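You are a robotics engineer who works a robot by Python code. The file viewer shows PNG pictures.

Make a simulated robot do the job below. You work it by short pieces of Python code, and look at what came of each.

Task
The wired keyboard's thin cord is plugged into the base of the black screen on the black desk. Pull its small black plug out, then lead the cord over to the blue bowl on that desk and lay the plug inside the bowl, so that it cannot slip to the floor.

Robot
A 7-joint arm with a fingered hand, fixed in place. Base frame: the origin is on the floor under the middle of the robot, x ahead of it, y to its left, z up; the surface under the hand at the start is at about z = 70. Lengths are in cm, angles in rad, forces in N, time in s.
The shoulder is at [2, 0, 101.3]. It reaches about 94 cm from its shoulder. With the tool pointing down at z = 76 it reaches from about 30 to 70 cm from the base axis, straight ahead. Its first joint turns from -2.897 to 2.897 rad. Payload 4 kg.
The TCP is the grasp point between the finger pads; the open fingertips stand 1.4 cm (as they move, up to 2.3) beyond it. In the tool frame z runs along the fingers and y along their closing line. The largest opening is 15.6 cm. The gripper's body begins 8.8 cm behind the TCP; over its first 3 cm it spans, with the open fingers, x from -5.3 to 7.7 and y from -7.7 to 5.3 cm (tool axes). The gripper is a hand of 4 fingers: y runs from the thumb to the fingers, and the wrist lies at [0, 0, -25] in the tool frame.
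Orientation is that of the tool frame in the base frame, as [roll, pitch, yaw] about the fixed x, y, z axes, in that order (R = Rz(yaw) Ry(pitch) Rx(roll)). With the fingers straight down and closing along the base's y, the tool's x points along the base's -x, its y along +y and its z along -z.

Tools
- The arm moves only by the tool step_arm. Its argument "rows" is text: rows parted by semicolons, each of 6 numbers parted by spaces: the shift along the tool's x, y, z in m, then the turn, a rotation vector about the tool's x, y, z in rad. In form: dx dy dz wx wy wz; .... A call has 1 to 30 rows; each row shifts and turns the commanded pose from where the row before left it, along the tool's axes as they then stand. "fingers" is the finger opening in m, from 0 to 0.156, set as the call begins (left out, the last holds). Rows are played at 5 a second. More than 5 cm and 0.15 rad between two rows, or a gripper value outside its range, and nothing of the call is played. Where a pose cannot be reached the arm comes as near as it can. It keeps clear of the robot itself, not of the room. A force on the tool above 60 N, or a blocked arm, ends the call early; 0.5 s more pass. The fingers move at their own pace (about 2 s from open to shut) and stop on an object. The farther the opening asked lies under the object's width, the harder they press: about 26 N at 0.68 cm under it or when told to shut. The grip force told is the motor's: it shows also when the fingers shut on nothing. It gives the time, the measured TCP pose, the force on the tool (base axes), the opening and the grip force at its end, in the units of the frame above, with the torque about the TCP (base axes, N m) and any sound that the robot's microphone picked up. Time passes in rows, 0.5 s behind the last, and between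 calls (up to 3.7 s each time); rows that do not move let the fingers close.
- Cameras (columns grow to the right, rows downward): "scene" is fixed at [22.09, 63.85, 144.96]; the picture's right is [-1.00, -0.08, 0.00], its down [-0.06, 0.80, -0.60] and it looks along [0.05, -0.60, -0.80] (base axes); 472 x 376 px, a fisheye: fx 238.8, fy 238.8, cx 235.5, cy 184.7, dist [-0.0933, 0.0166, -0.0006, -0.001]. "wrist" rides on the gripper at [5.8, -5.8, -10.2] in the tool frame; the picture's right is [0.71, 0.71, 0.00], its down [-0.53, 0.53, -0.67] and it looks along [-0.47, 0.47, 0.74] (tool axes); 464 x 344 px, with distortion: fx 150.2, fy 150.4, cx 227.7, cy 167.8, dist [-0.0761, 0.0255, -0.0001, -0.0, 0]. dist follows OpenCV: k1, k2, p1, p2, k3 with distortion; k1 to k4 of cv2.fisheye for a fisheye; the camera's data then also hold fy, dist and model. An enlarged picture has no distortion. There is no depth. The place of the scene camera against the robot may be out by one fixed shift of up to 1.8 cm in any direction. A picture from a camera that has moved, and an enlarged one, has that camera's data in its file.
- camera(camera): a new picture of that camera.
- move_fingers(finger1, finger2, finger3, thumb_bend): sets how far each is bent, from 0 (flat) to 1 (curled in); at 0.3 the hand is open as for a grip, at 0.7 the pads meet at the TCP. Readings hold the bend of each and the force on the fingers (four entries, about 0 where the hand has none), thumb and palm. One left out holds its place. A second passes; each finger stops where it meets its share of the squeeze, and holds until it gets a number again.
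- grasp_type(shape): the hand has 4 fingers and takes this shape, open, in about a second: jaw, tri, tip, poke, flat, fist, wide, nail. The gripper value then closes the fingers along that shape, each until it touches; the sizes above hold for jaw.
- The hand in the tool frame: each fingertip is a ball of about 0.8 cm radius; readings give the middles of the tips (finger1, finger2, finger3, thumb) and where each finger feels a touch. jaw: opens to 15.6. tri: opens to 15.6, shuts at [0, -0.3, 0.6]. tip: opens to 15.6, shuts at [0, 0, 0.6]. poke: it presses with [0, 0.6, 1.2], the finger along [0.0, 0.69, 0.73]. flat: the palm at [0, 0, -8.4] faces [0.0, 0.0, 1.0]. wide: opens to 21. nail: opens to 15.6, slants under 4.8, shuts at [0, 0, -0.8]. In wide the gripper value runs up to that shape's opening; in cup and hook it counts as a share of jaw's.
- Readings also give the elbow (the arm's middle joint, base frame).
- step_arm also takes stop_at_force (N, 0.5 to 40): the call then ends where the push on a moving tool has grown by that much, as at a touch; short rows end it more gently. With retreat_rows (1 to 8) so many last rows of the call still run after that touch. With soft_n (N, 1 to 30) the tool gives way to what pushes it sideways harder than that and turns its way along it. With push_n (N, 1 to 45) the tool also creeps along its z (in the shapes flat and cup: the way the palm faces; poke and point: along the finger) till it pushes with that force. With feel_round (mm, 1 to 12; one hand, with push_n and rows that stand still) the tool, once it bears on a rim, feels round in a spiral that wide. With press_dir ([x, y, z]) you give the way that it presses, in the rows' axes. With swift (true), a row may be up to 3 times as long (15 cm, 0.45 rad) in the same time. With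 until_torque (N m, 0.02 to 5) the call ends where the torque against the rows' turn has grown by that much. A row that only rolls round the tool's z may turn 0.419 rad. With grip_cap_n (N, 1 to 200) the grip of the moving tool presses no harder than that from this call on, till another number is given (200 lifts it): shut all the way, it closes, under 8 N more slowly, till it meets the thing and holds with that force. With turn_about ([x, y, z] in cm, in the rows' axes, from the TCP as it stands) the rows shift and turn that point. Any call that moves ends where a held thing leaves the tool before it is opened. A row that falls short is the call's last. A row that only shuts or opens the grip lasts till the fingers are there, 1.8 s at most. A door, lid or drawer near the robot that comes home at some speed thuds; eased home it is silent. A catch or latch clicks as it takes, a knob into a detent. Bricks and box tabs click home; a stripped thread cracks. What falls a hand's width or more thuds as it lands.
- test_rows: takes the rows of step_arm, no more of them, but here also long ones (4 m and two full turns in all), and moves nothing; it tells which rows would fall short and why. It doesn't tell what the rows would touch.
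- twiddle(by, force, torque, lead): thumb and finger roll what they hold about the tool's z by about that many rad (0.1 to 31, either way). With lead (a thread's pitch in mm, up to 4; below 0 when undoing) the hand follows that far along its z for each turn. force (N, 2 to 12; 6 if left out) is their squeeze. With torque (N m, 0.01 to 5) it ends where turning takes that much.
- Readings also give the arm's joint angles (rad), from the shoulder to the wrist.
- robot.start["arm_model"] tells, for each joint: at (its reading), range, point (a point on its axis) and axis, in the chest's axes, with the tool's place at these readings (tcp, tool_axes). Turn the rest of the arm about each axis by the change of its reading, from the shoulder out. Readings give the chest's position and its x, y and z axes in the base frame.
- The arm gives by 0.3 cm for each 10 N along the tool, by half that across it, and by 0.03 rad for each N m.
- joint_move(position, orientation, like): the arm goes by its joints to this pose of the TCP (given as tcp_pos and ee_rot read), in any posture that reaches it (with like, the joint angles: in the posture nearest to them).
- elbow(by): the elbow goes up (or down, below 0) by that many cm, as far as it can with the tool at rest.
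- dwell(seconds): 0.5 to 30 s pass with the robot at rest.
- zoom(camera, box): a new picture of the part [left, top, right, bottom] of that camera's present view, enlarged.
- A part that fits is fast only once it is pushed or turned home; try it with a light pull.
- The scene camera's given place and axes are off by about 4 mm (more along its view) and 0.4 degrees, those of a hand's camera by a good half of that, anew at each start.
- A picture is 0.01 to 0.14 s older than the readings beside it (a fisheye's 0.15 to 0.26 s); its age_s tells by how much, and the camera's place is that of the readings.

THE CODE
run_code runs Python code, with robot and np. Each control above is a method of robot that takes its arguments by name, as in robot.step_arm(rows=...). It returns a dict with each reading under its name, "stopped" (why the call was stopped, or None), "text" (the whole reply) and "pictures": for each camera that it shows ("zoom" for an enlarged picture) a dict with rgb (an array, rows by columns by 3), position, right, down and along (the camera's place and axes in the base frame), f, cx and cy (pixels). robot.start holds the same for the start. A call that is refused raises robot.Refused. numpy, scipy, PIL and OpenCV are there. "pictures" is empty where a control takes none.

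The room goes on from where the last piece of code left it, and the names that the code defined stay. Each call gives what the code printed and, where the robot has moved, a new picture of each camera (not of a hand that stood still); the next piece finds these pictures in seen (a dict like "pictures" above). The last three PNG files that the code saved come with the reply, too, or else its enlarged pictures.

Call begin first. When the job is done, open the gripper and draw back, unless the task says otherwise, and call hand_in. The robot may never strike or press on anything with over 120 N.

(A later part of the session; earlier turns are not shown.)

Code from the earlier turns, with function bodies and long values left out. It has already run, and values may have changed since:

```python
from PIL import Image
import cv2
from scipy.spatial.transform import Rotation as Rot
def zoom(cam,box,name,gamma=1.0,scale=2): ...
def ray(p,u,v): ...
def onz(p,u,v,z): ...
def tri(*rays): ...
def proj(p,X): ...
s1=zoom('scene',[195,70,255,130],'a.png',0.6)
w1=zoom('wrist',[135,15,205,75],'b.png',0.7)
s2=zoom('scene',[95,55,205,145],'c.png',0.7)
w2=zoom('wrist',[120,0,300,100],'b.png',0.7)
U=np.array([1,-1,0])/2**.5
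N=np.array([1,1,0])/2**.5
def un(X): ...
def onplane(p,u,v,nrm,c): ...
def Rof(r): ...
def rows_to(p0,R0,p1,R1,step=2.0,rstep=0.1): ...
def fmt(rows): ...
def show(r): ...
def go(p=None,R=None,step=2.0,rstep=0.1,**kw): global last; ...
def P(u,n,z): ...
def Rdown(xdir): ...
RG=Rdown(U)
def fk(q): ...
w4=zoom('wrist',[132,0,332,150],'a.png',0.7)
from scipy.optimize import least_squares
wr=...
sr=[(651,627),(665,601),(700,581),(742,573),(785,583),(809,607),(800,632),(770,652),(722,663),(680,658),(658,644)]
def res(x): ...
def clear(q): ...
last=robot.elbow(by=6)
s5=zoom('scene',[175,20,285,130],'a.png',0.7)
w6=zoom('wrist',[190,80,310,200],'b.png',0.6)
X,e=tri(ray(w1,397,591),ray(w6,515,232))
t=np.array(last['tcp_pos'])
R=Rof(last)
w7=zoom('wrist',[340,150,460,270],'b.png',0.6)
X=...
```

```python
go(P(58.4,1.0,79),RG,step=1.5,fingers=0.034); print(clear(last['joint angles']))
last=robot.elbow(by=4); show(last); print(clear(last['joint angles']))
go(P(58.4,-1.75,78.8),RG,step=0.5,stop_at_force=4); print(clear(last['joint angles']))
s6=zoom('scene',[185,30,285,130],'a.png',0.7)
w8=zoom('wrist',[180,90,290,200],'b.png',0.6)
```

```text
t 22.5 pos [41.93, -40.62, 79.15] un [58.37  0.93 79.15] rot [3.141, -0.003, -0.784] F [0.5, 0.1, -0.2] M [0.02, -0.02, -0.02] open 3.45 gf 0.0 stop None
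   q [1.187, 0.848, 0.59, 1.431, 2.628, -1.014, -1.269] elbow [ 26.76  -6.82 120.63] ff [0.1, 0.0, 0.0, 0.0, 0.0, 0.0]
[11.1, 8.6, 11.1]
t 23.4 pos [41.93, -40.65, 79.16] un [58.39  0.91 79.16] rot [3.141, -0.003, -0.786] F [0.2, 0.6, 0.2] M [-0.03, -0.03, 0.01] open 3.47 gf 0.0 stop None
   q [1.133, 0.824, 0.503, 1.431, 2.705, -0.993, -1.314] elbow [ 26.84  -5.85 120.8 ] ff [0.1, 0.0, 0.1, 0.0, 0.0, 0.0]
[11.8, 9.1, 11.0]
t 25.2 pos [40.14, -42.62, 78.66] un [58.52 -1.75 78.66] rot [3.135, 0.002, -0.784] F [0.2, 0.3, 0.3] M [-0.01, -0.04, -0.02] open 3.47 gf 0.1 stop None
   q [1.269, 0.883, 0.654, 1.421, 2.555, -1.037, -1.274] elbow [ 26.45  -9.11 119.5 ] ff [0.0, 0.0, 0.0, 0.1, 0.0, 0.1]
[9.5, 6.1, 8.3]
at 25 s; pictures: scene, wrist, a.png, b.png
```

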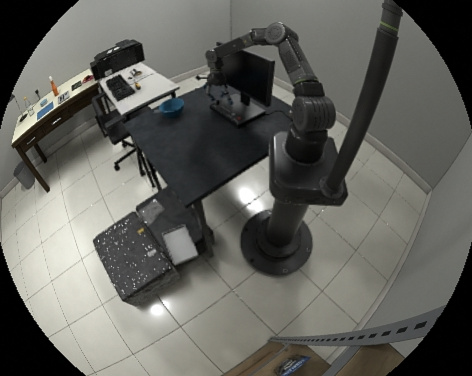

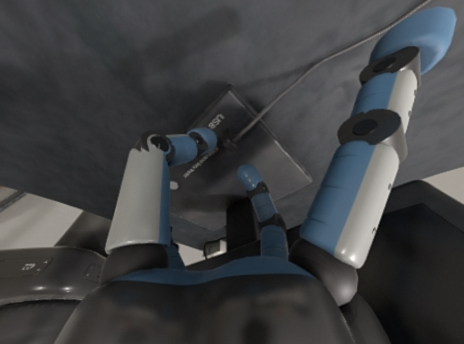

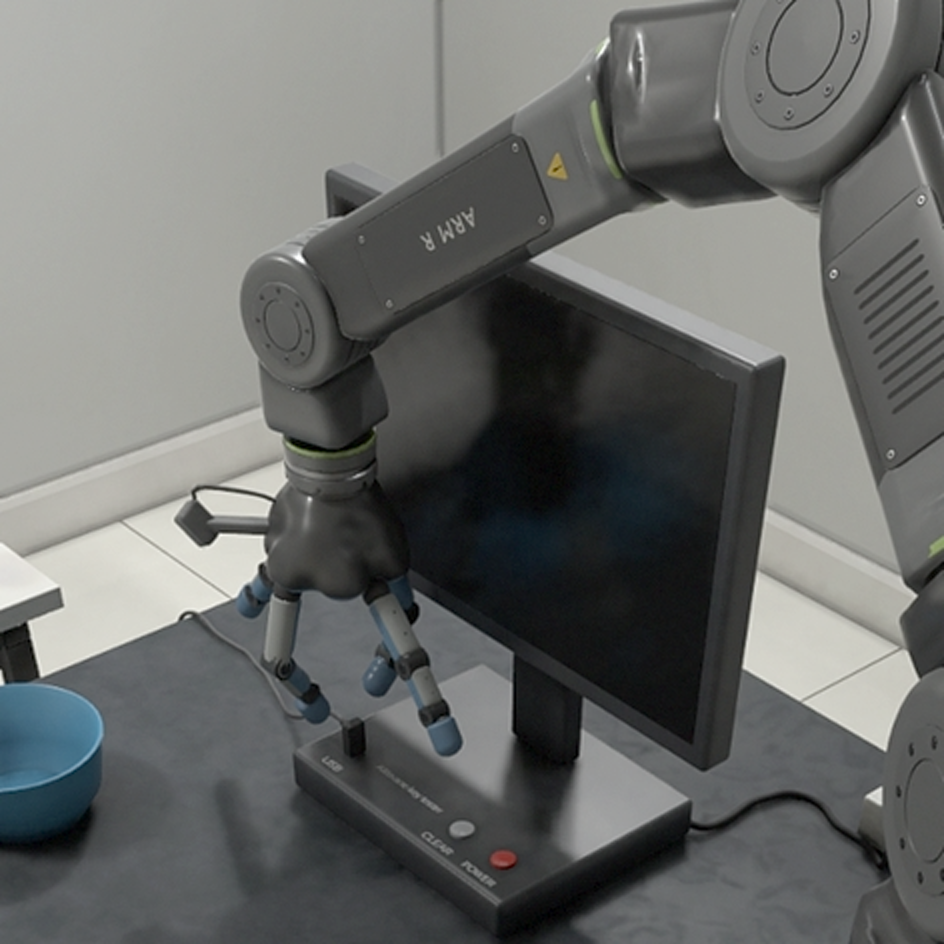

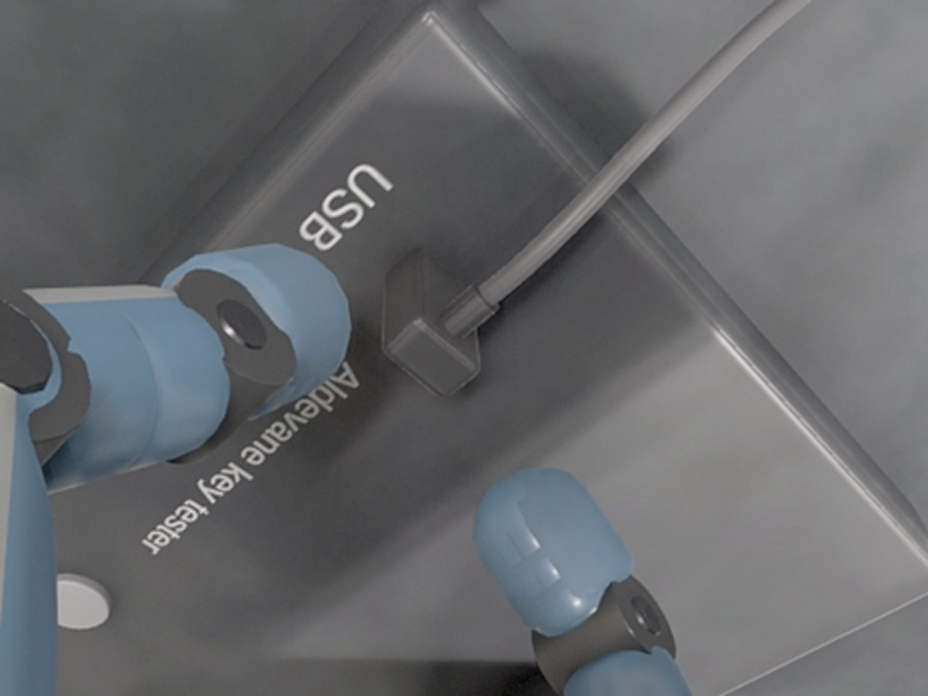

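```python
X,e=tri(ray(w1,471,381),ray(w6,509,456),ray(w8,433,358));print(un(X),e)
X,e=tri(ray(s1,392,522),ray(w8,433,358));print(un(X),e)
print('plug bottom corner',un(tri(ray(w6,491,378),ray(w8,421,249))[0]), un(onplane(w8,421,249,U,58.8)))
th=np.radians(4)
z=-np.sin(th)*N-np.array([0,0,np.cos(th)])
RT=np.column_stack([U,np.cross(z,U),z])
go(P(58.4,-1.7,78.0),RT,step=1.0); print(clear(last['joint angles']))
last=robot.elbow(by=4); show(last); print(clear(last['joint angles']))
w9=zoom('wrist',[180,90,290,200],'b.png',0.6)
```

```text
[58.46 -1.8  76.38] [0.07, 0.12, 0.18]
[58.42 -2.04 76.08] [0.08, 0.08]
plug bottom corner [58.37 -1.85 72.7 ] [58.8  -1.45 73.76]
t 25.9 pos [40.2, -42.4, 78.03] un [58.41 -1.56 78.03] rot [3.077, 0.004, -0.785] F [-0.3, 0.4, 0.1] M [0.01, -0.01, 0.0] open 3.47 gf 0.1 stop None
   q [1.222, 0.883, 0.621, 1.424, 2.513, -1.037, -1.225] elbow [ 26.77  -8.27 119.64] ff [0.0, 0.1, 0.1, 0.0, 0.0, 0.0]
[9.7, 7.2, 9.0]
t 27.0 pos [40.17, -42.35, 78.01] un [58.35 -1.54 78.01] rot [3.077, 0.004, -0.783] F [1.0, -0.2, 0.0] M [0.04, 0.02, 0.03] open 3.47 gf 0.0 stop None
   q [1.058, 0.815, 0.363, 1.428, 2.744, -0.972, -1.356] elbow [ 27.04  -4.17 121.2 ] ff [0.1, 0.0, 0.0, 0.0, 0.0, 0.1]
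[12.0, 8.8, 9.0]
at 27 s; pictures: scene, wrist, b.png
```

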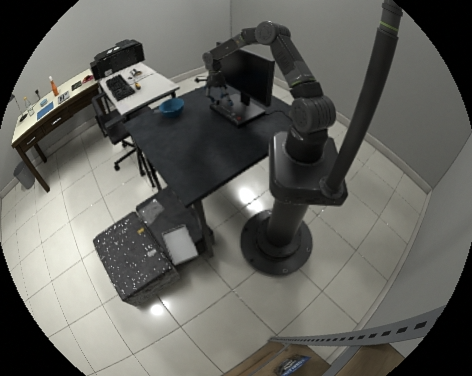

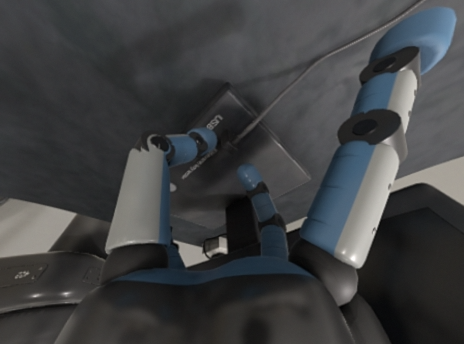

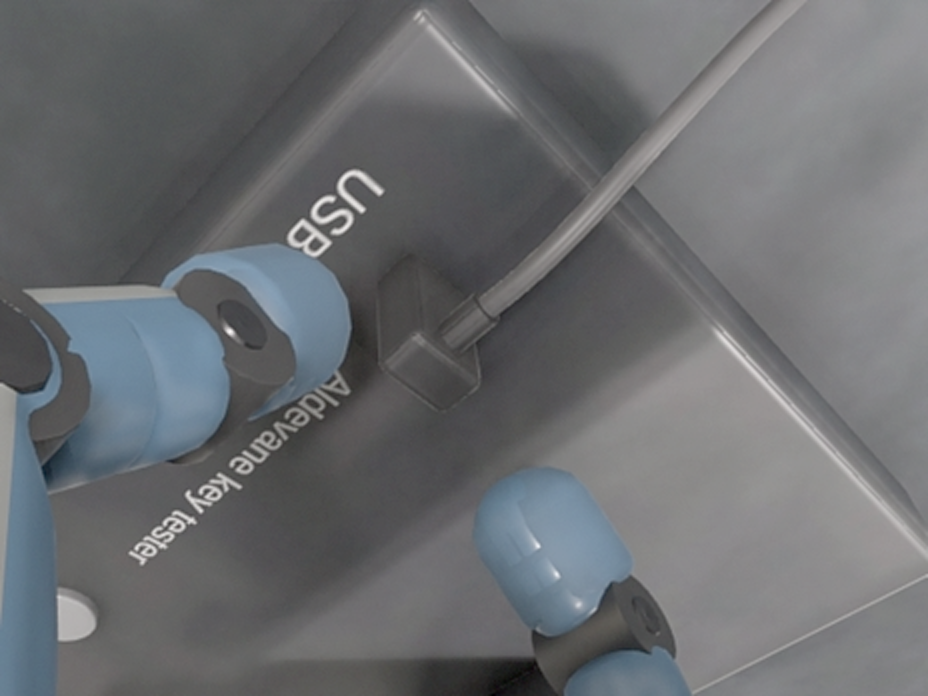

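```python
go(P(58.42,-1.8,75.7),RT,step=0.6,stop_at_force=4); print(clear(last['joint angles']))
def marks(p,pts,name,gamma=0.6):
    im=((p['rgb']/255.)**gamma*255).astype(np.uint8);im=cv2.resize(im,None,fx=p['scale'],fy=p['scale'],interpolation=cv2.INTER_CUBIC)
    for X in pts:
        a,b=proj(p,X);cv2.circle(im,(int(a),int(b)),4,(255,255,0),-1)
    Image.fromarray(im).save(name)
w10=zoom('wrist',[190,110,280,200],'b.png',0.6)
t=np.array(last['tcp_pos']);R=Rof(last)
tips=[t+R@np.array(last['fingertips'][i]) for i in (1,3)]
marks(w10,tips+[(tips[0]+tips[1])/2,P(58.42,-1.85,76.3)],'b.png')
s7=zoom('scene',[200,80,245,125],'a.png',0.6)
```

```text
t 28.4 pos [39.96, -42.65, 75.71] un [58.41 -1.9  75.71] rot [3.07, -0.006, -0.785] F [-1.1, 1.0, 0.7] M [0.0, -0.01, 0.05] open 3.47 gf 0.0 stop None
   q [1.11, 0.869, 0.438, 1.436, 2.639, -0.944, -1.292] elbow [ 27.76  -5.73 119.59] ff [0.0, 0.0, 0.0, 0.1, 0.1, 0.0]
[9.9, 7.7, 8.8]
at 28 s; pictures: scene, wrist, b.png, a.png
```

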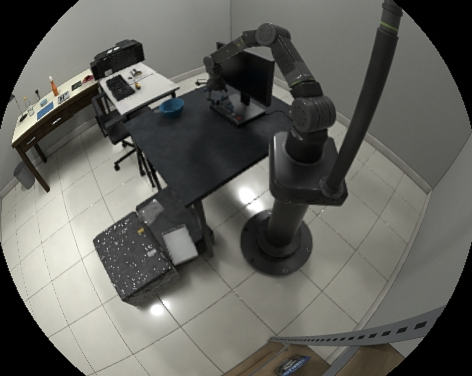

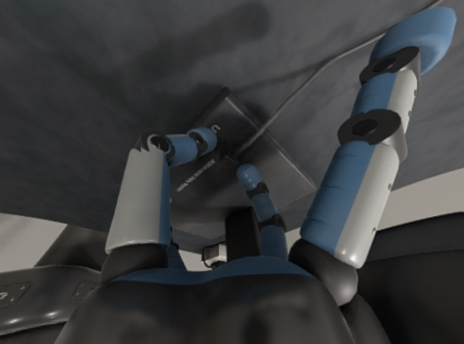

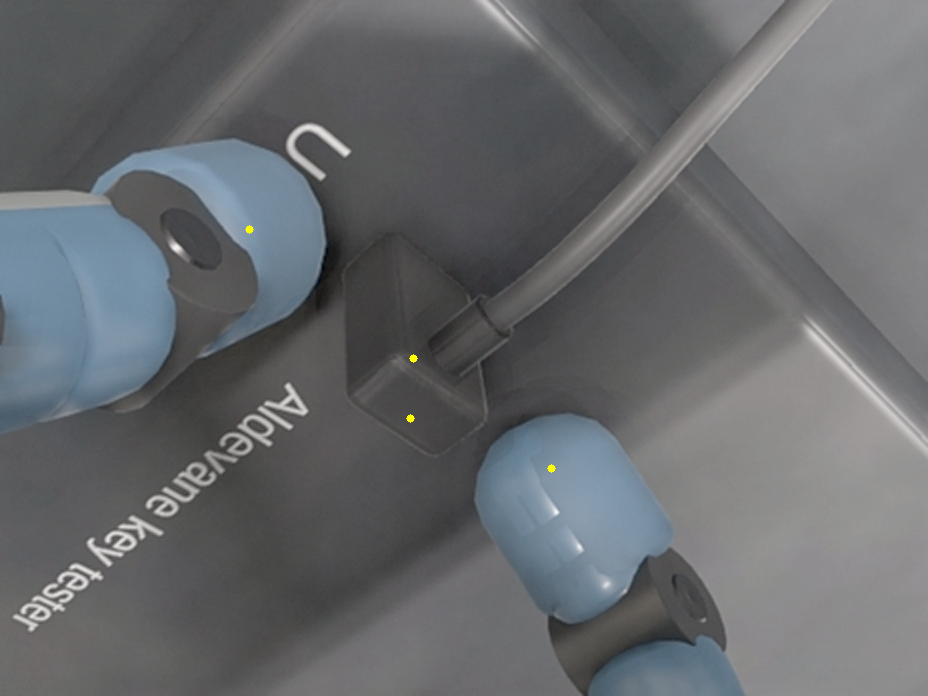

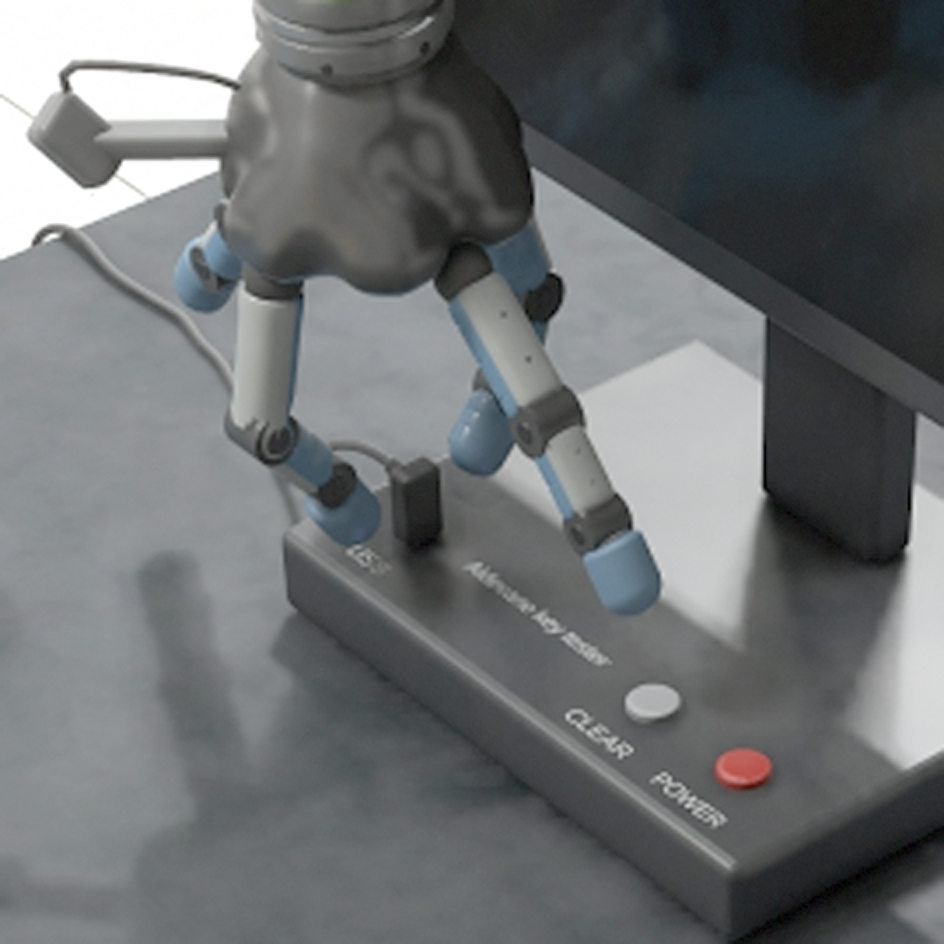

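```python
Z6='0 0 0 0 0 0'
d=Rof(last).T@(U*0.12+N*0.12)/100
last=robot.step_arm(rows=fmt([list(d)+[0,0,0],[0]*6]));show(last)
last=robot.step_arm(rows=';'.join([Z6]*6),fingers=0.0,grip_cap_n=18);show(last);print(last['text'])
w11=zoom('wrist',[190,110,280,200],'b.png',0.6)
s8=zoom('scene',[200,80,245,125],'a.png',0.6)
```

```text
t 29.0 pos [40.12, -42.65, 75.82] un [58.53 -1.79 75.82] rot [3.07, -0.006, -0.785] F [-0.1, -0.7, -0.4] M [0.01, -0.02, -0.01] open 3.47 gf 0.0 stop None
   q [1.126, 0.88, 0.468, 1.429, 2.611, -0.953, -1.274] elbow [ 27.53  -6.18 119.7 ] ff [0.0, 0.0, 0.1, 0.1, 0.0, 0.1]
t 32.1 pos [40.24, -42.49, 75.58] un [58.5  -1.59 75.58] rot [3.07, -0.006, -0.785] F [0.1, 0.2, 1.0] M [-0.01, -0.04, 0.07] open 1.32 gf 17.4 stop None
   q [1.126, 0.881, 0.468, 1.429, 2.609, -0.953, -1.274] elbow [ 27.7   -6.28 119.4 ] ff [0.0, 15.8, 0.0, 0.0, 16.1, 0.0]
   ! touch: [-, [-0.01, 1.03, 0.5], -, [-0.02, -0.57, 0.55]]
time_s: 32.1
tcp_pos: [40.24, -42.49, 75.58]
ee_rot: [3.07, -0.006, -0.785]
force: [0.1, 0.2, 1.0]
mean force: [0.08, 0.04, 0.0]
moment: [-0.01, -0.04, 0.07]
opening: 1.32
finger_force: 17.4
shape: tip
bend: [0.26, 0.67, 0.27, 0.67]
finger forces: [0.0, 15.8, 0.0, 0.0, 16.1, 0.0]
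fingertips: [[9.12, -0.03, 0.39], [0.01, 1.52, 0.57], [-8.95, -0.02, 0.53], [0.03, -1.07, 0.49]]
touch: [-, [-0.01, 1.03, 0.5], -, [-0.02, -0.57, 0.55]]
joint angles: [1.126, 0.881, 0.468, 1.429, 2.609, -0.953, -1.274]
elbow: [15.15, -24.03, 119.4]
joints allow a turn about the tool's z of: [4.363, -1.92]
chest position: [0.07, -0.01, 101.3]
chest axes: [[1.0, 0.0, 0.0], [0.0, 1.0, 0.0], [0.0, 0.0, 1.0]]
at 32 s; pictures: scene, wrist, b.png, a.png
```

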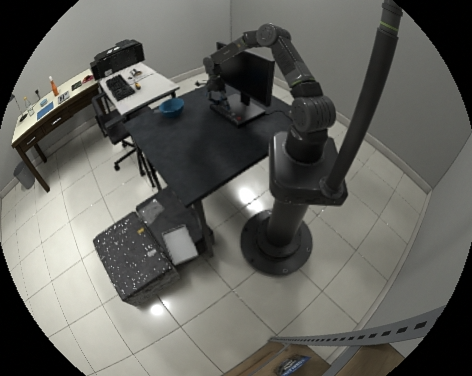

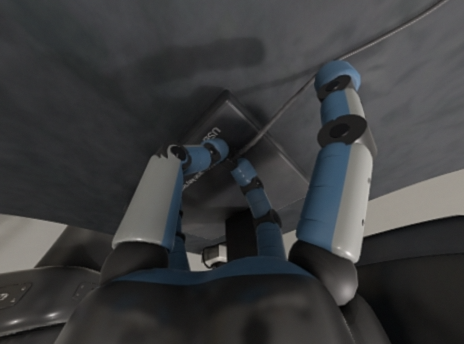

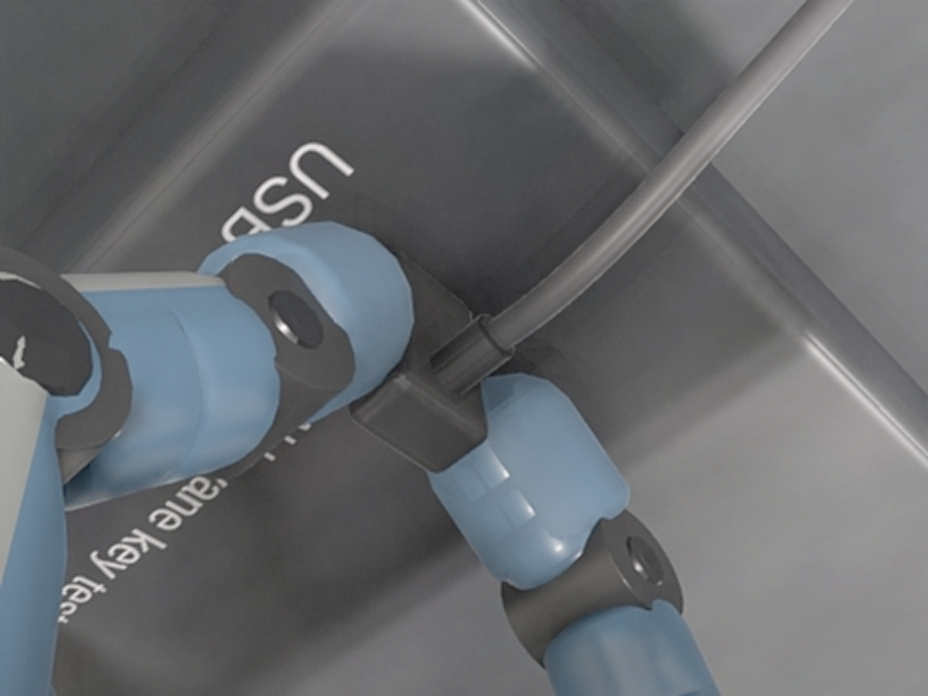

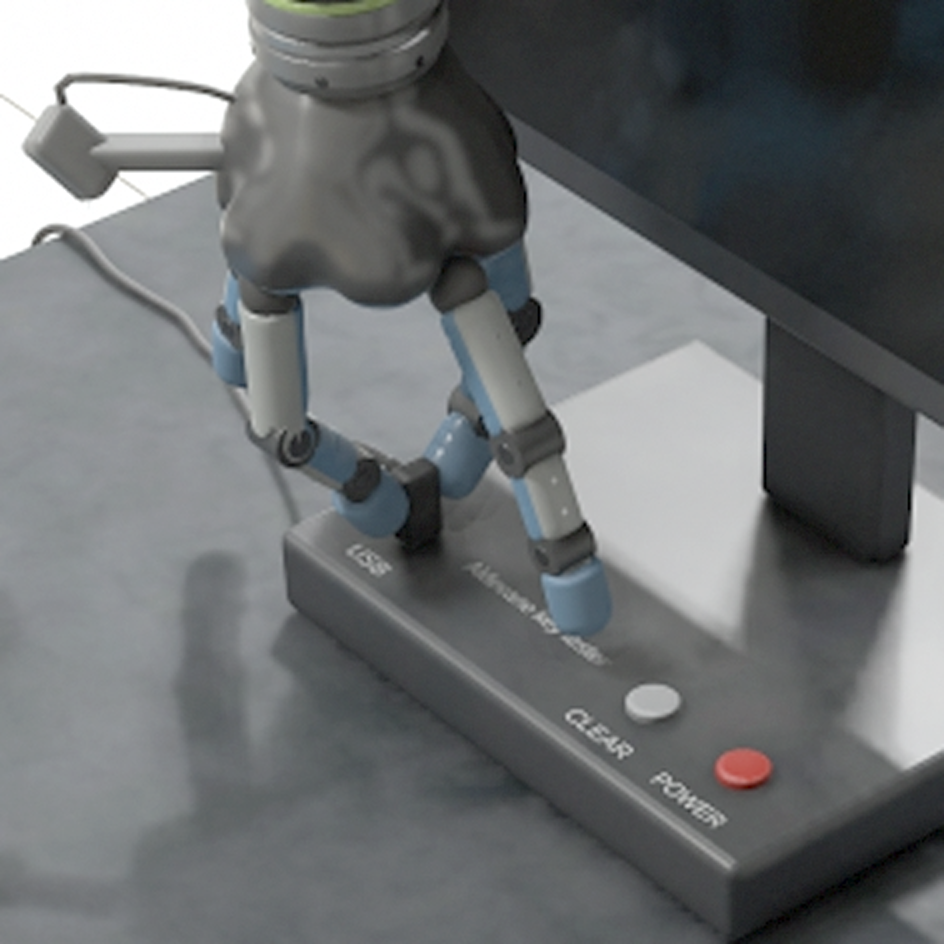

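```python
def shift(v,n=1,still=0,**kw):
    global last
    d=Rof(last).T@np.array(v,float)/100/n
    last=robot.step_arm(rows=fmt([list(d)+[0,0,0]]*n+[[0]*6]*still),**kw);show(last);return last
for i in range(3):
    shift([0,0,0.4],2,stop_at_force=20)
    if last['stopped']: break
w12=zoom('wrist',[190,110,280,200],'b.png',0.6)
s9=zoom('scene',[200,80,245,125],'a.png',0.6)
```

```text
t 32.9 pos [40.13, -42.54, 75.78] un [58.46 -1.7  75.78] rot [3.071, -0.006, -0.785] F [0.7, -0.1, -6.8] M [0.03, -0.03, 0.01] open 1.26 gf 18.2 stop None
   q [1.169, 0.897, 0.534, 1.431, 2.55, -0.972, -1.241] elbow [ 27.54  -7.05 118.96] ff [0.1, 14.7, 0.0, 0.0, 15.1, 0.1]
   ! touch: [-, [-0.01, 0.97, 0.52], -, [0.02, -0.62, 0.54]]
t 33.8 pos [40.23, -42.67, 76.0] un [58.62 -1.73 76.  ] rot [3.071, -0.006, -0.785] F [0.2, 0.7, -12.2] M [0.01, 0.01, 0.0] open 1.27 gf 18.5 stop None
   q [1.206, 0.908, 0.593, 1.431, 2.499, -0.993, -1.215] elbow [ 27.4   -7.84 118.93] ff [0.1, 14.1, 0.1, 0.1, 14.1, 0.0]
   ! touch: [-, [0.0, 0.99, 0.45], -, [-0.04, -0.62, 0.65]]
t 35.0 pos [40.14, -42.66, 77.02] un [58.55 -1.78 77.02] rot [3.07, -0.008, -0.785] F [0.1, -0.6, -0.3] M [0.01, 0.0, 0.01] open 1.29 gf 17.8 stop None
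   q [1.208, 0.895, 0.599, 1.429, 2.505, -1.007, -1.216] elbow [ 27.11  -7.92 119.2 ] ff [0.0, 16.1, 0.0, 0.1, 16.2, 0.0]
   ! touch: [-, [-0.02, 1.06, 0.47], -, [-0.03, -0.54, 0.59]]
   ! heard: pop
at 35 s; pictures: scene, wrist, b.png, a.png
```

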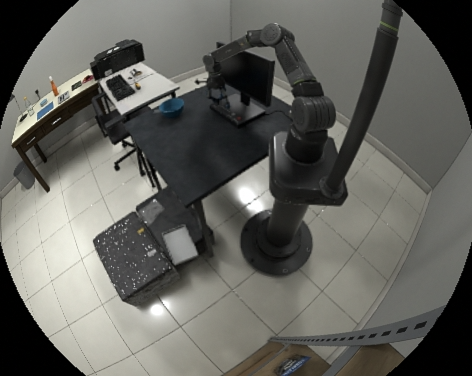

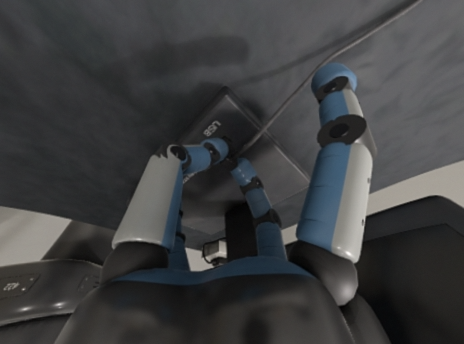

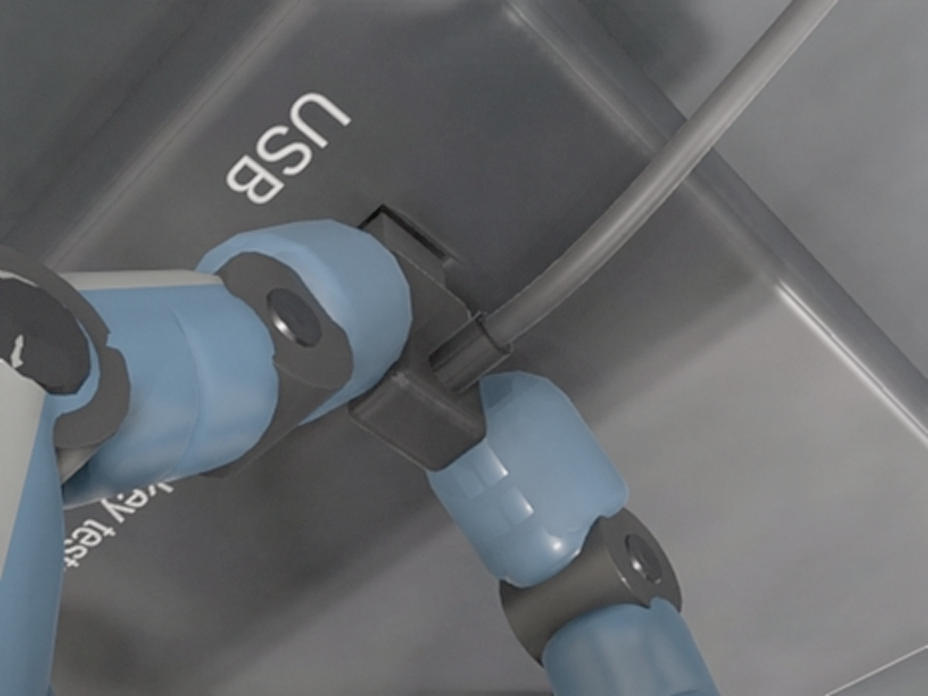

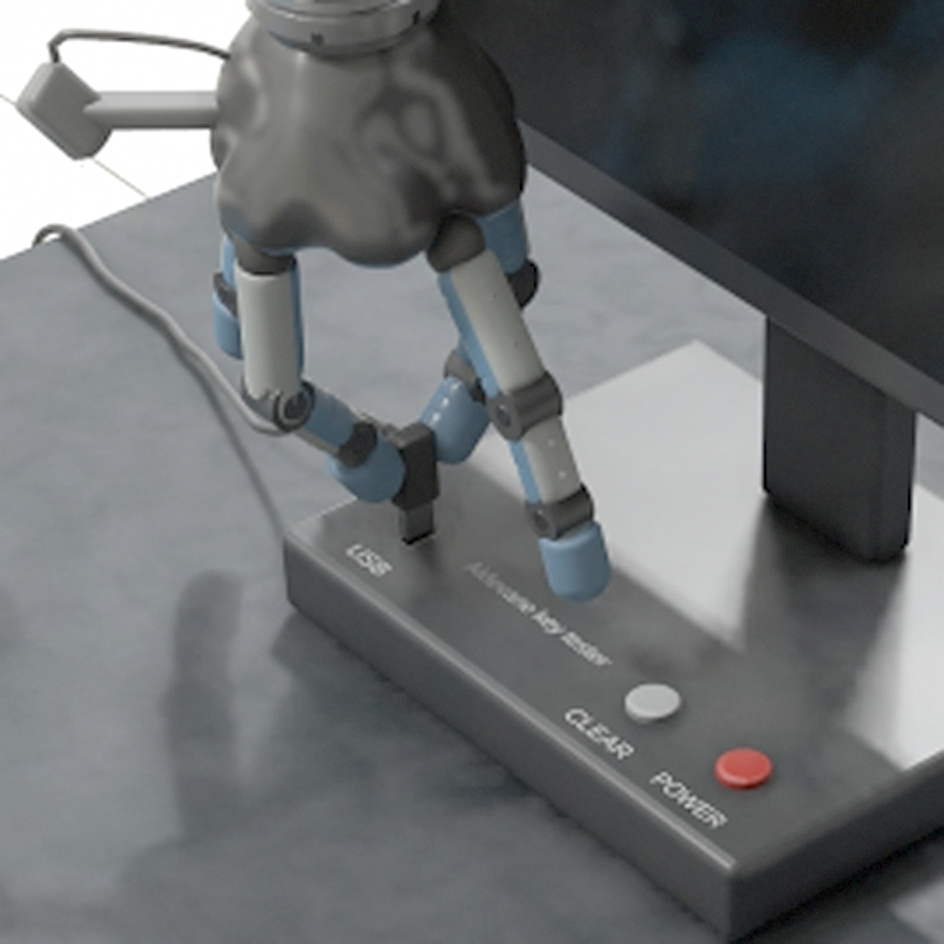

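```python
shift([0,0,1.5],3,stop_at_force=6); print(clear(last['joint angles']))
go(P(59,6,81.5),RT,step=1.0,stop_at_force=6); print(clear(last['joint angles']))
s10=zoom('scene',[150,50,260,140],'a.png',0.6)
w13=zoom('wrist',[150,0,464,230],'b.png',0.6)
```

```text
t 36.6 pos [40.19, -42.54, 78.3] un [58.5  -1.66 78.3 ] rot [3.07, -0.006, -0.785] F [-0.4, 0.6, -0.1] M [-0.01, 0.0, 0.05] open 1.29 gf 17.7 stop None
   q [1.215, 0.873, 0.611, 1.431, 2.515, -1.03, -1.223] elbow [ 26.71  -7.69 120.24] ff [0.0, 16.1, 0.0, 0.0, 16.1, 0.1]
   ! touch: [-, [0.03, 1.04, 0.41], -, [0.08, -0.61, 0.6]]
[10.0, 7.5, 9.0]
t 40.4 pos [45.91, -37.67, 81.54] un [59.1   5.83 81.54] rot [3.076, 0.001, -0.787] F [0.5, -0.4, 0.1] M [0.02, 0.02, 0.01] open 1.29 gf 18.2 stop None
   q [1.093, 0.857, 0.649, 1.365, 2.538, -1.127, -1.122] elbow [ 27.54  -4.63 120.34] ff [0.0, 16.7, 0.0, 0.0, 16.7, 0.0]
   ! touch: [-, [0.06, 0.98, 0.5], -, [-0.06, -0.6, 0.63]]
[13.8, 13.5, 16.6]
at 40 s; pictures: scene, wrist, a.png, b.png
```

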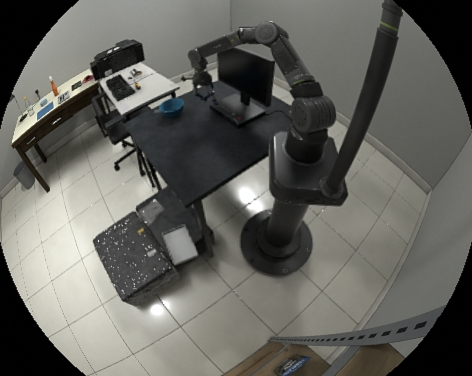

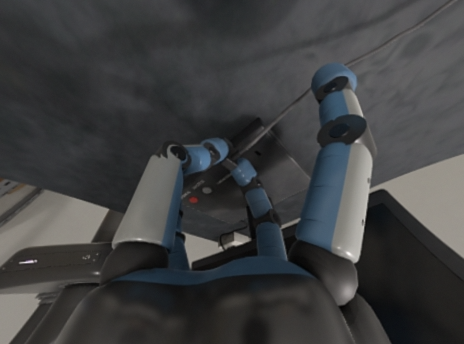

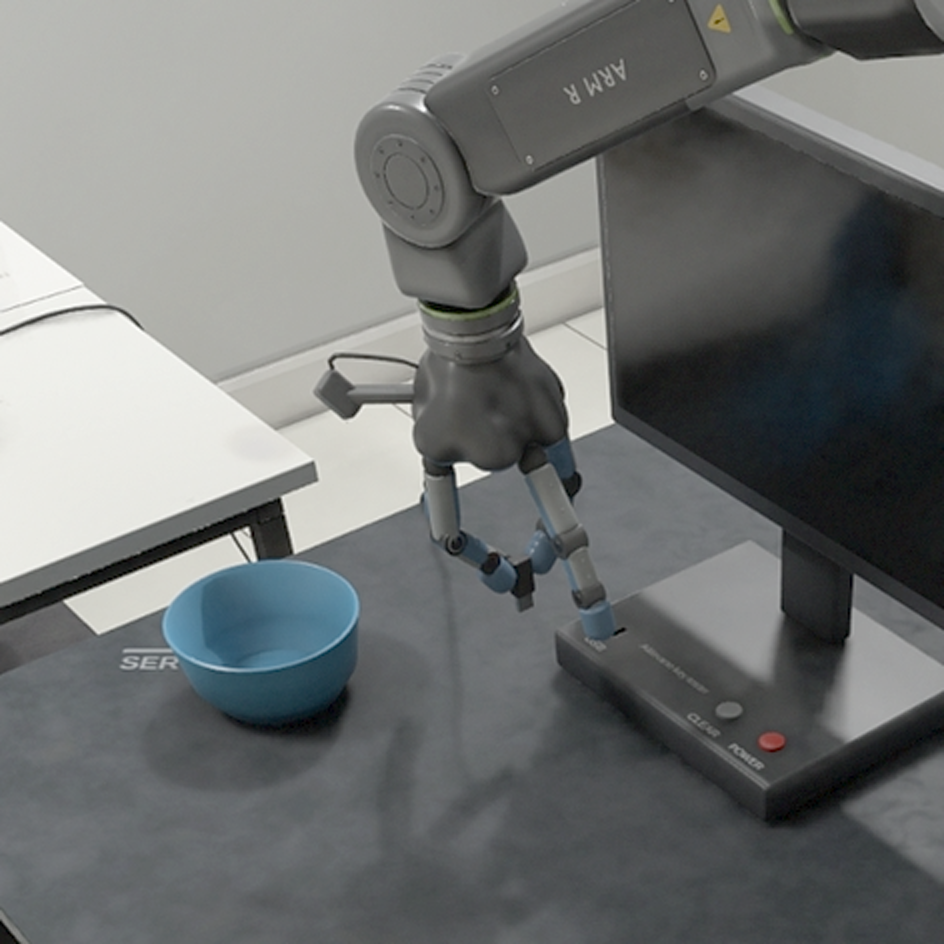

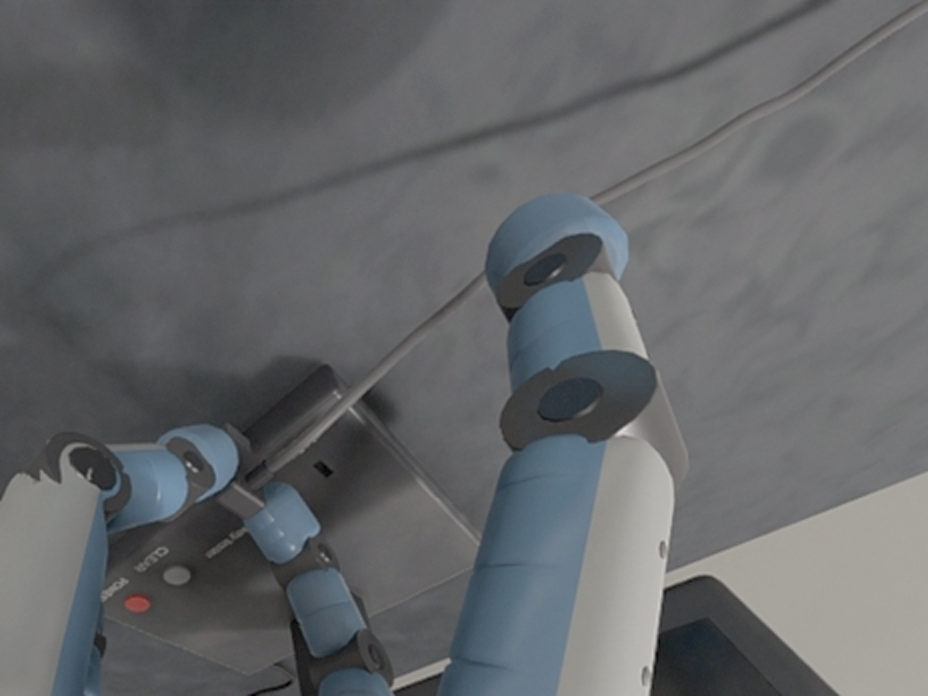

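```python
BC=np.array([64.4,-38.3,0]);RIM=6.9;RZ=76.5
rad=(BC-np.array([2,0,0]));rad/=np.linalg.norm(rad)
def Rb(yaw,tilt):
    R0=Rot.from_rotvec([0,0,np.radians(yaw)]).as_matrix()@RG
    ax=np.cross([0,0,-1.],rad)
    return Rot.from_rotvec(ax*np.radians(tilt)).as_matrix()@R0
FG={'closed':[(4.5,-8.8),(5.1,-4.0),(2.5,-1.2),(1.3,.55)],'open':[(4.5,-8.8),(5.7,-4.1),(3.4,-1.3),(2.3,.6)],
    'b26':[(4.5,-8.8),(7.3,-4.8),(8.6,-1.5),(9.05,.45)],'b06':[(4.5,-8.8),(7.9,-5.3),(10.2,-2.5),(11.2,-.9)]}
def bowlclear(t,R,pin,side):
    out=[]
    for dv,k in (((1,0),side),((0,1),pin),((-1,0),side),((0,-1),pin)):
        g=FG[k];X=[]
        for (r0,z0),(r1,z1) in zip(g[:-1],g[1:]):
            for s in np.linspace(0,1,12):
                r=r0+(r1-r0)*s;X.append(t+R@np.array([dv[0]*r,dv[1]*r,z0+(z1-z0)*s]))
        X=np.array(X);rr=np.hypot(X[:,0]-BC[0],X[:,1]-BC[1])
        prof=np.array([(RIM-0.1-2.5*s**2,RZ-6*s) for s in np.linspace(0,1,20)])
        out.append(round(float(np.min(np.hypot(rr[:,None]-prof[:,0],X[:,2:3]-prof[:,1]))-1.05),1))
    return out
for yaw in (13,-15,-30,-50,-76):
  for tilt in (12,15):
    for zz in (74.2,):
        R=Rb(yaw,tilt);t=BC+[0,0,zz]
        w=t-25*R[:,2]
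        print(yaw,tilt,zz,'reach %.1f'%np.linalg.norm(w-[2,0,101.3]),bowlclear(t,R,'closed','b26'),bowlclear(t,R,'open','b06'))
print(robot.test_rows(rows=fmt(rows_to(last['tcp_pos'],Rof(last),BC+[0,0,84],Rb(-25,14))))['text'])
```

```text
13 12 74.2 reach 68.1 [0.5, 1.2, 0.4, 1.3] [2.4, 0.8, 1.3, 0.9]
13 15 74.2 reach 66.8 [0.6, 1.2, 0.5, 1.2] [2.6, 0.8, 1.3, 0.8]
-15 12 74.2 reach 68.1 [0.5, 0.6, 0.4, 1.9] [2.3, 0.2, 1.3, 1.5]
-15 15 74.2 reach 66.8 [0.6, 0.5, 0.5, 2.0] [2.4, 0.1, 1.3, 1.6]
-30 12 74.2 reach 68.1 [0.5, 0.4, 0.4, 2.2] [2.2, -0.0, 1.4, 1.7]
-30 15 74.2 reach 66.8 [0.5, 0.2, 0.4, 2.3] [2.3, -0.3, 1.3, 1.9]
-50 12 74.2 reach 68.1 [0.4, 0.2, 0.3, 2.4] [2.0, -0.3, 1.5, 2.0]
-50 15 74.2 reach 66.8 [0.4, -0.1, 0.3, 2.7] [2.0, -0.6, 1.4, 2.2]
-76 12 74.2 reach 68.1 [0.3, 0.1, 0.3, 2.6] [1.7, -0.4, 1.7, 2.1]
-76 15 74.2 reach 66.8 [0.3, -0.2, 0.3, 2.9] [1.7, -0.8, 1.7, 2.4]
every row is in reach
fingertips at the last pose, as now bent (base frame): [[67.4, -46.7, 85.3], [63.2, -38.9, 83.3], [61.7, -30.0, 81.9], [65.6, -38.0, 83.7]]
at 40 s; pictures: scene, wrist
```

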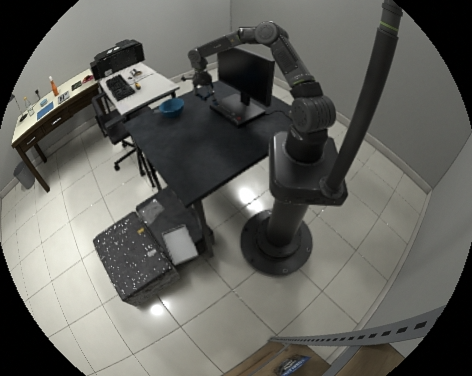

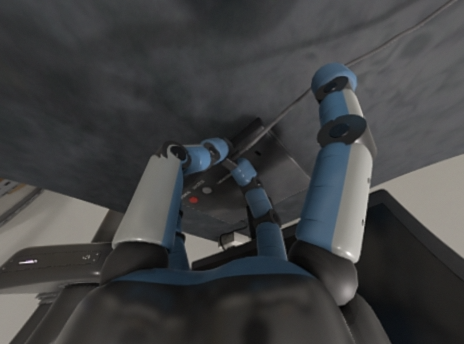

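```python
RB=Rb(-20,13)
go(P(64,12,83.5),Rb(-10,8),step=1.0,rstep=0.04,stop_at_force=6); print(clear(last['joint angles']))
if not last['stopped']:
    go(BC+[0,0,82.5]-RB[:,1]*0.5,RB,step=1.0,rstep=0.04,stop_at_force=6); print(clear(last['joint angles']))
s11=zoom('scene',[140,55,230,135],'a.png',0.6)
w14=zoom('wrist',[100,20,400,245],'b.png',0.7)
```

```text
t 44.2 pos [53.72, -36.75, 83.5] un [63.97 12.   83.5 ] rot [-3.09, -0.125, -0.964] F [-0.2, -0.3, 1.0] M [0.0, -0.02, 0.03] open 1.29 gf 18.1 stop None
   q [1.04, 0.916, 0.721, 1.244, 2.503, -1.059, -0.895] elbow [ 28.38  -3.   118.87] ff [0.0, 16.9, 0.0, 0.0, 16.7, 0.0]
   ! touch: [-, [0.12, 0.91, 0.42], -, [0.03, -0.72, 0.6]]
[13.7, 14.8, 21.4]
t 49.6 pos [64.96, -38.11, 82.71] un [72.88 18.99 82.71] rot [-3.016, -0.193, -1.146] F [0.2, -0.3, -0.5] M [0.01, -0.02, -0.01] open 1.27 gf 17.7 stop None
   q [0.744, 1.229, 0.674, 0.614, 2.459, -1.196, -0.796] elbow [ 33.12   5.19 109.42] ff [0.0, 16.1, 0.0, 0.0, 16.0, 0.0]
   ! touch: [-, [0.0, 0.9, 0.49], -, [0.0, -0.69, 0.67]]
[15.3, 18.3, 27.8]
at 50 s; pictures: scene, wrist, a.png, b.png
```

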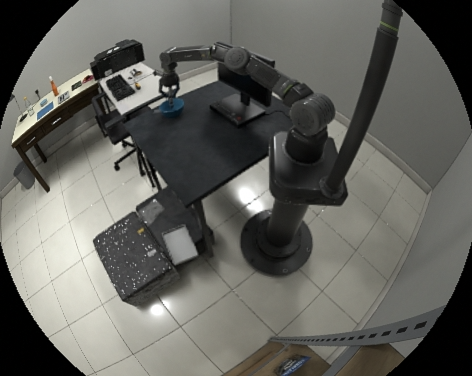

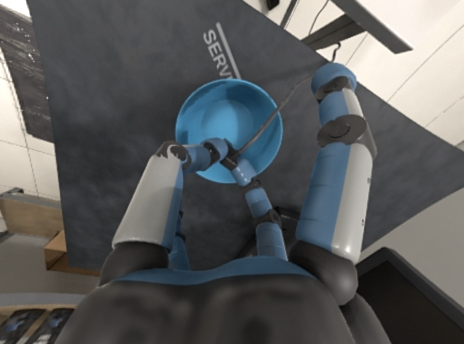

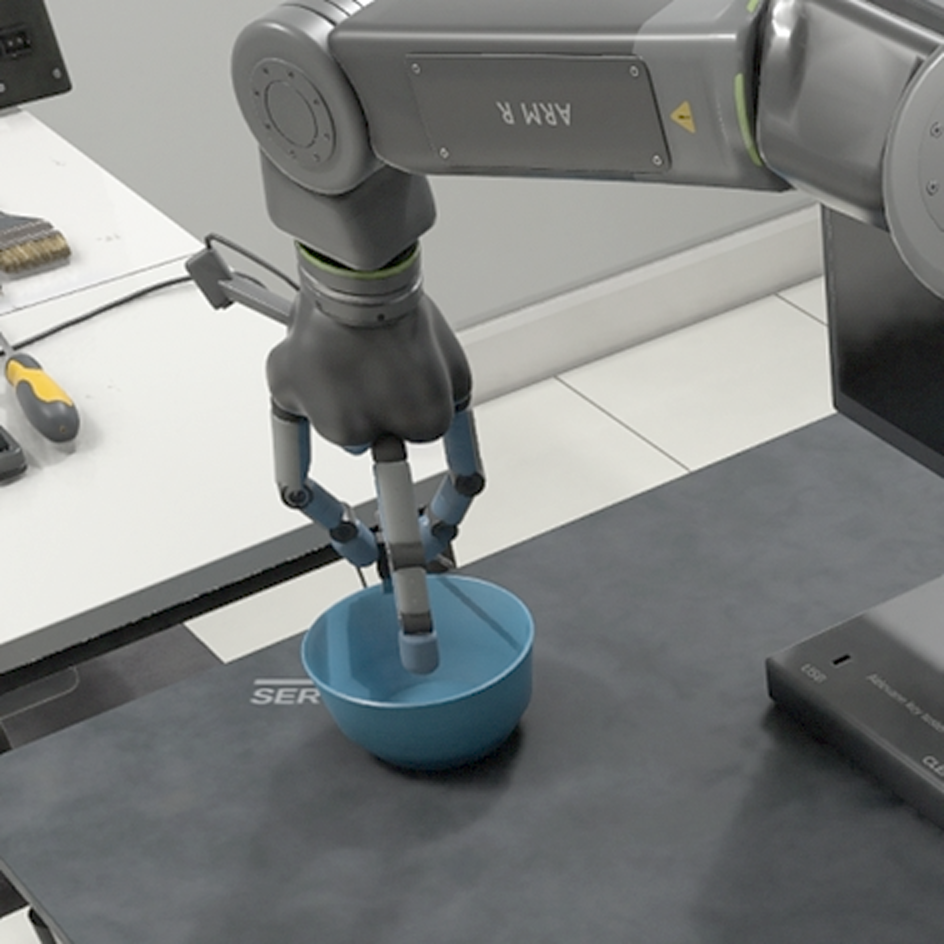

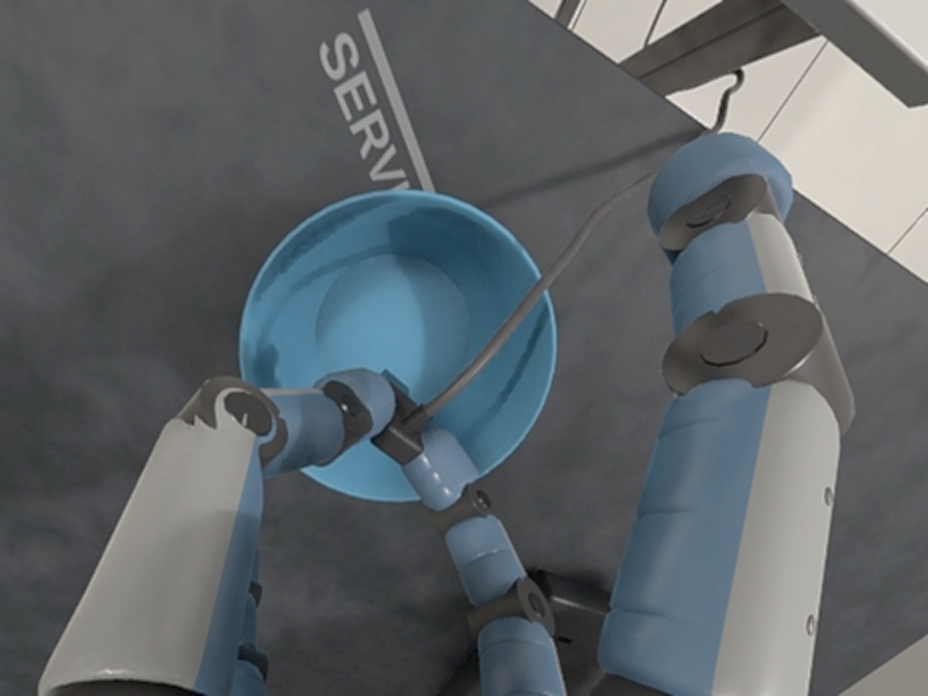

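```python
w15=zoom('wrist',[270,0,400,100],'b.png',0.7)
print('edge cross',un(onz(w14,713,131,70.1)))
wr2=[(240,345),(252,290),(290,232),(345,199),(400,189),(460,201),(515,240),(547,290),(557,345),(545,402),(510,456),(390,502),(340,492),(303,472)]
def res(x):
    r=[]
    for p,pts in ((w4,wr),(w14,wr2),(s2,sr)):
        for a,b in pts:
            X=onz(p,a,b,x[2]); r.append((np.hypot(X[0]-x[0],X[1]-x[1])-x[3])*(0.3 if p is s2 else 1))
    return r
f=least_squares(res,[65,-38,76.5,7.5]);print(f.x,np.round(f.fun,2),un(f.x[:3]))
for z in (76.4,76.8):
    pts=np.array([onz(w14,a,b,z) for a,b in wr2])
    g=least_squares(lambda x:np.hypot(pts[:,0]-x[0],pts[:,1]-x[1])-x[2],[65,-38,4]);print(z,g.x)
s12=zoom('scene',[95,55,205,145],'a.png',0.7)
```

```text
edge cross [87.4   8.94 70.1 ]
[ 64.41142819 -38.37877388  76.23831584   6.73828071] [-0.1  -0.08 -0.1  -0.05 -0.03  0.16  0.18  0.1   0.14  0.05 -0.04 -0.04
 -0.09 -0.06 -0.09  0.01  0.03  0.11  0.1   0.09  0.05 -0.02 -0.02 -0.03
 -0.08 -0.04 -0.1  -0.1  -0.09  0.18  0.16  0.13  0.11 -0.07 -0.08 -0.11
 -0.11 -0.02  0.09  0.15] [72.68 18.41 76.24]
76.4 [ 64.55893429 -38.39298099   6.65939329]
76.8 [ 64.6904435  -38.41553131   6.51173491]
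at 50 s; pictures: b.png, a.png
```

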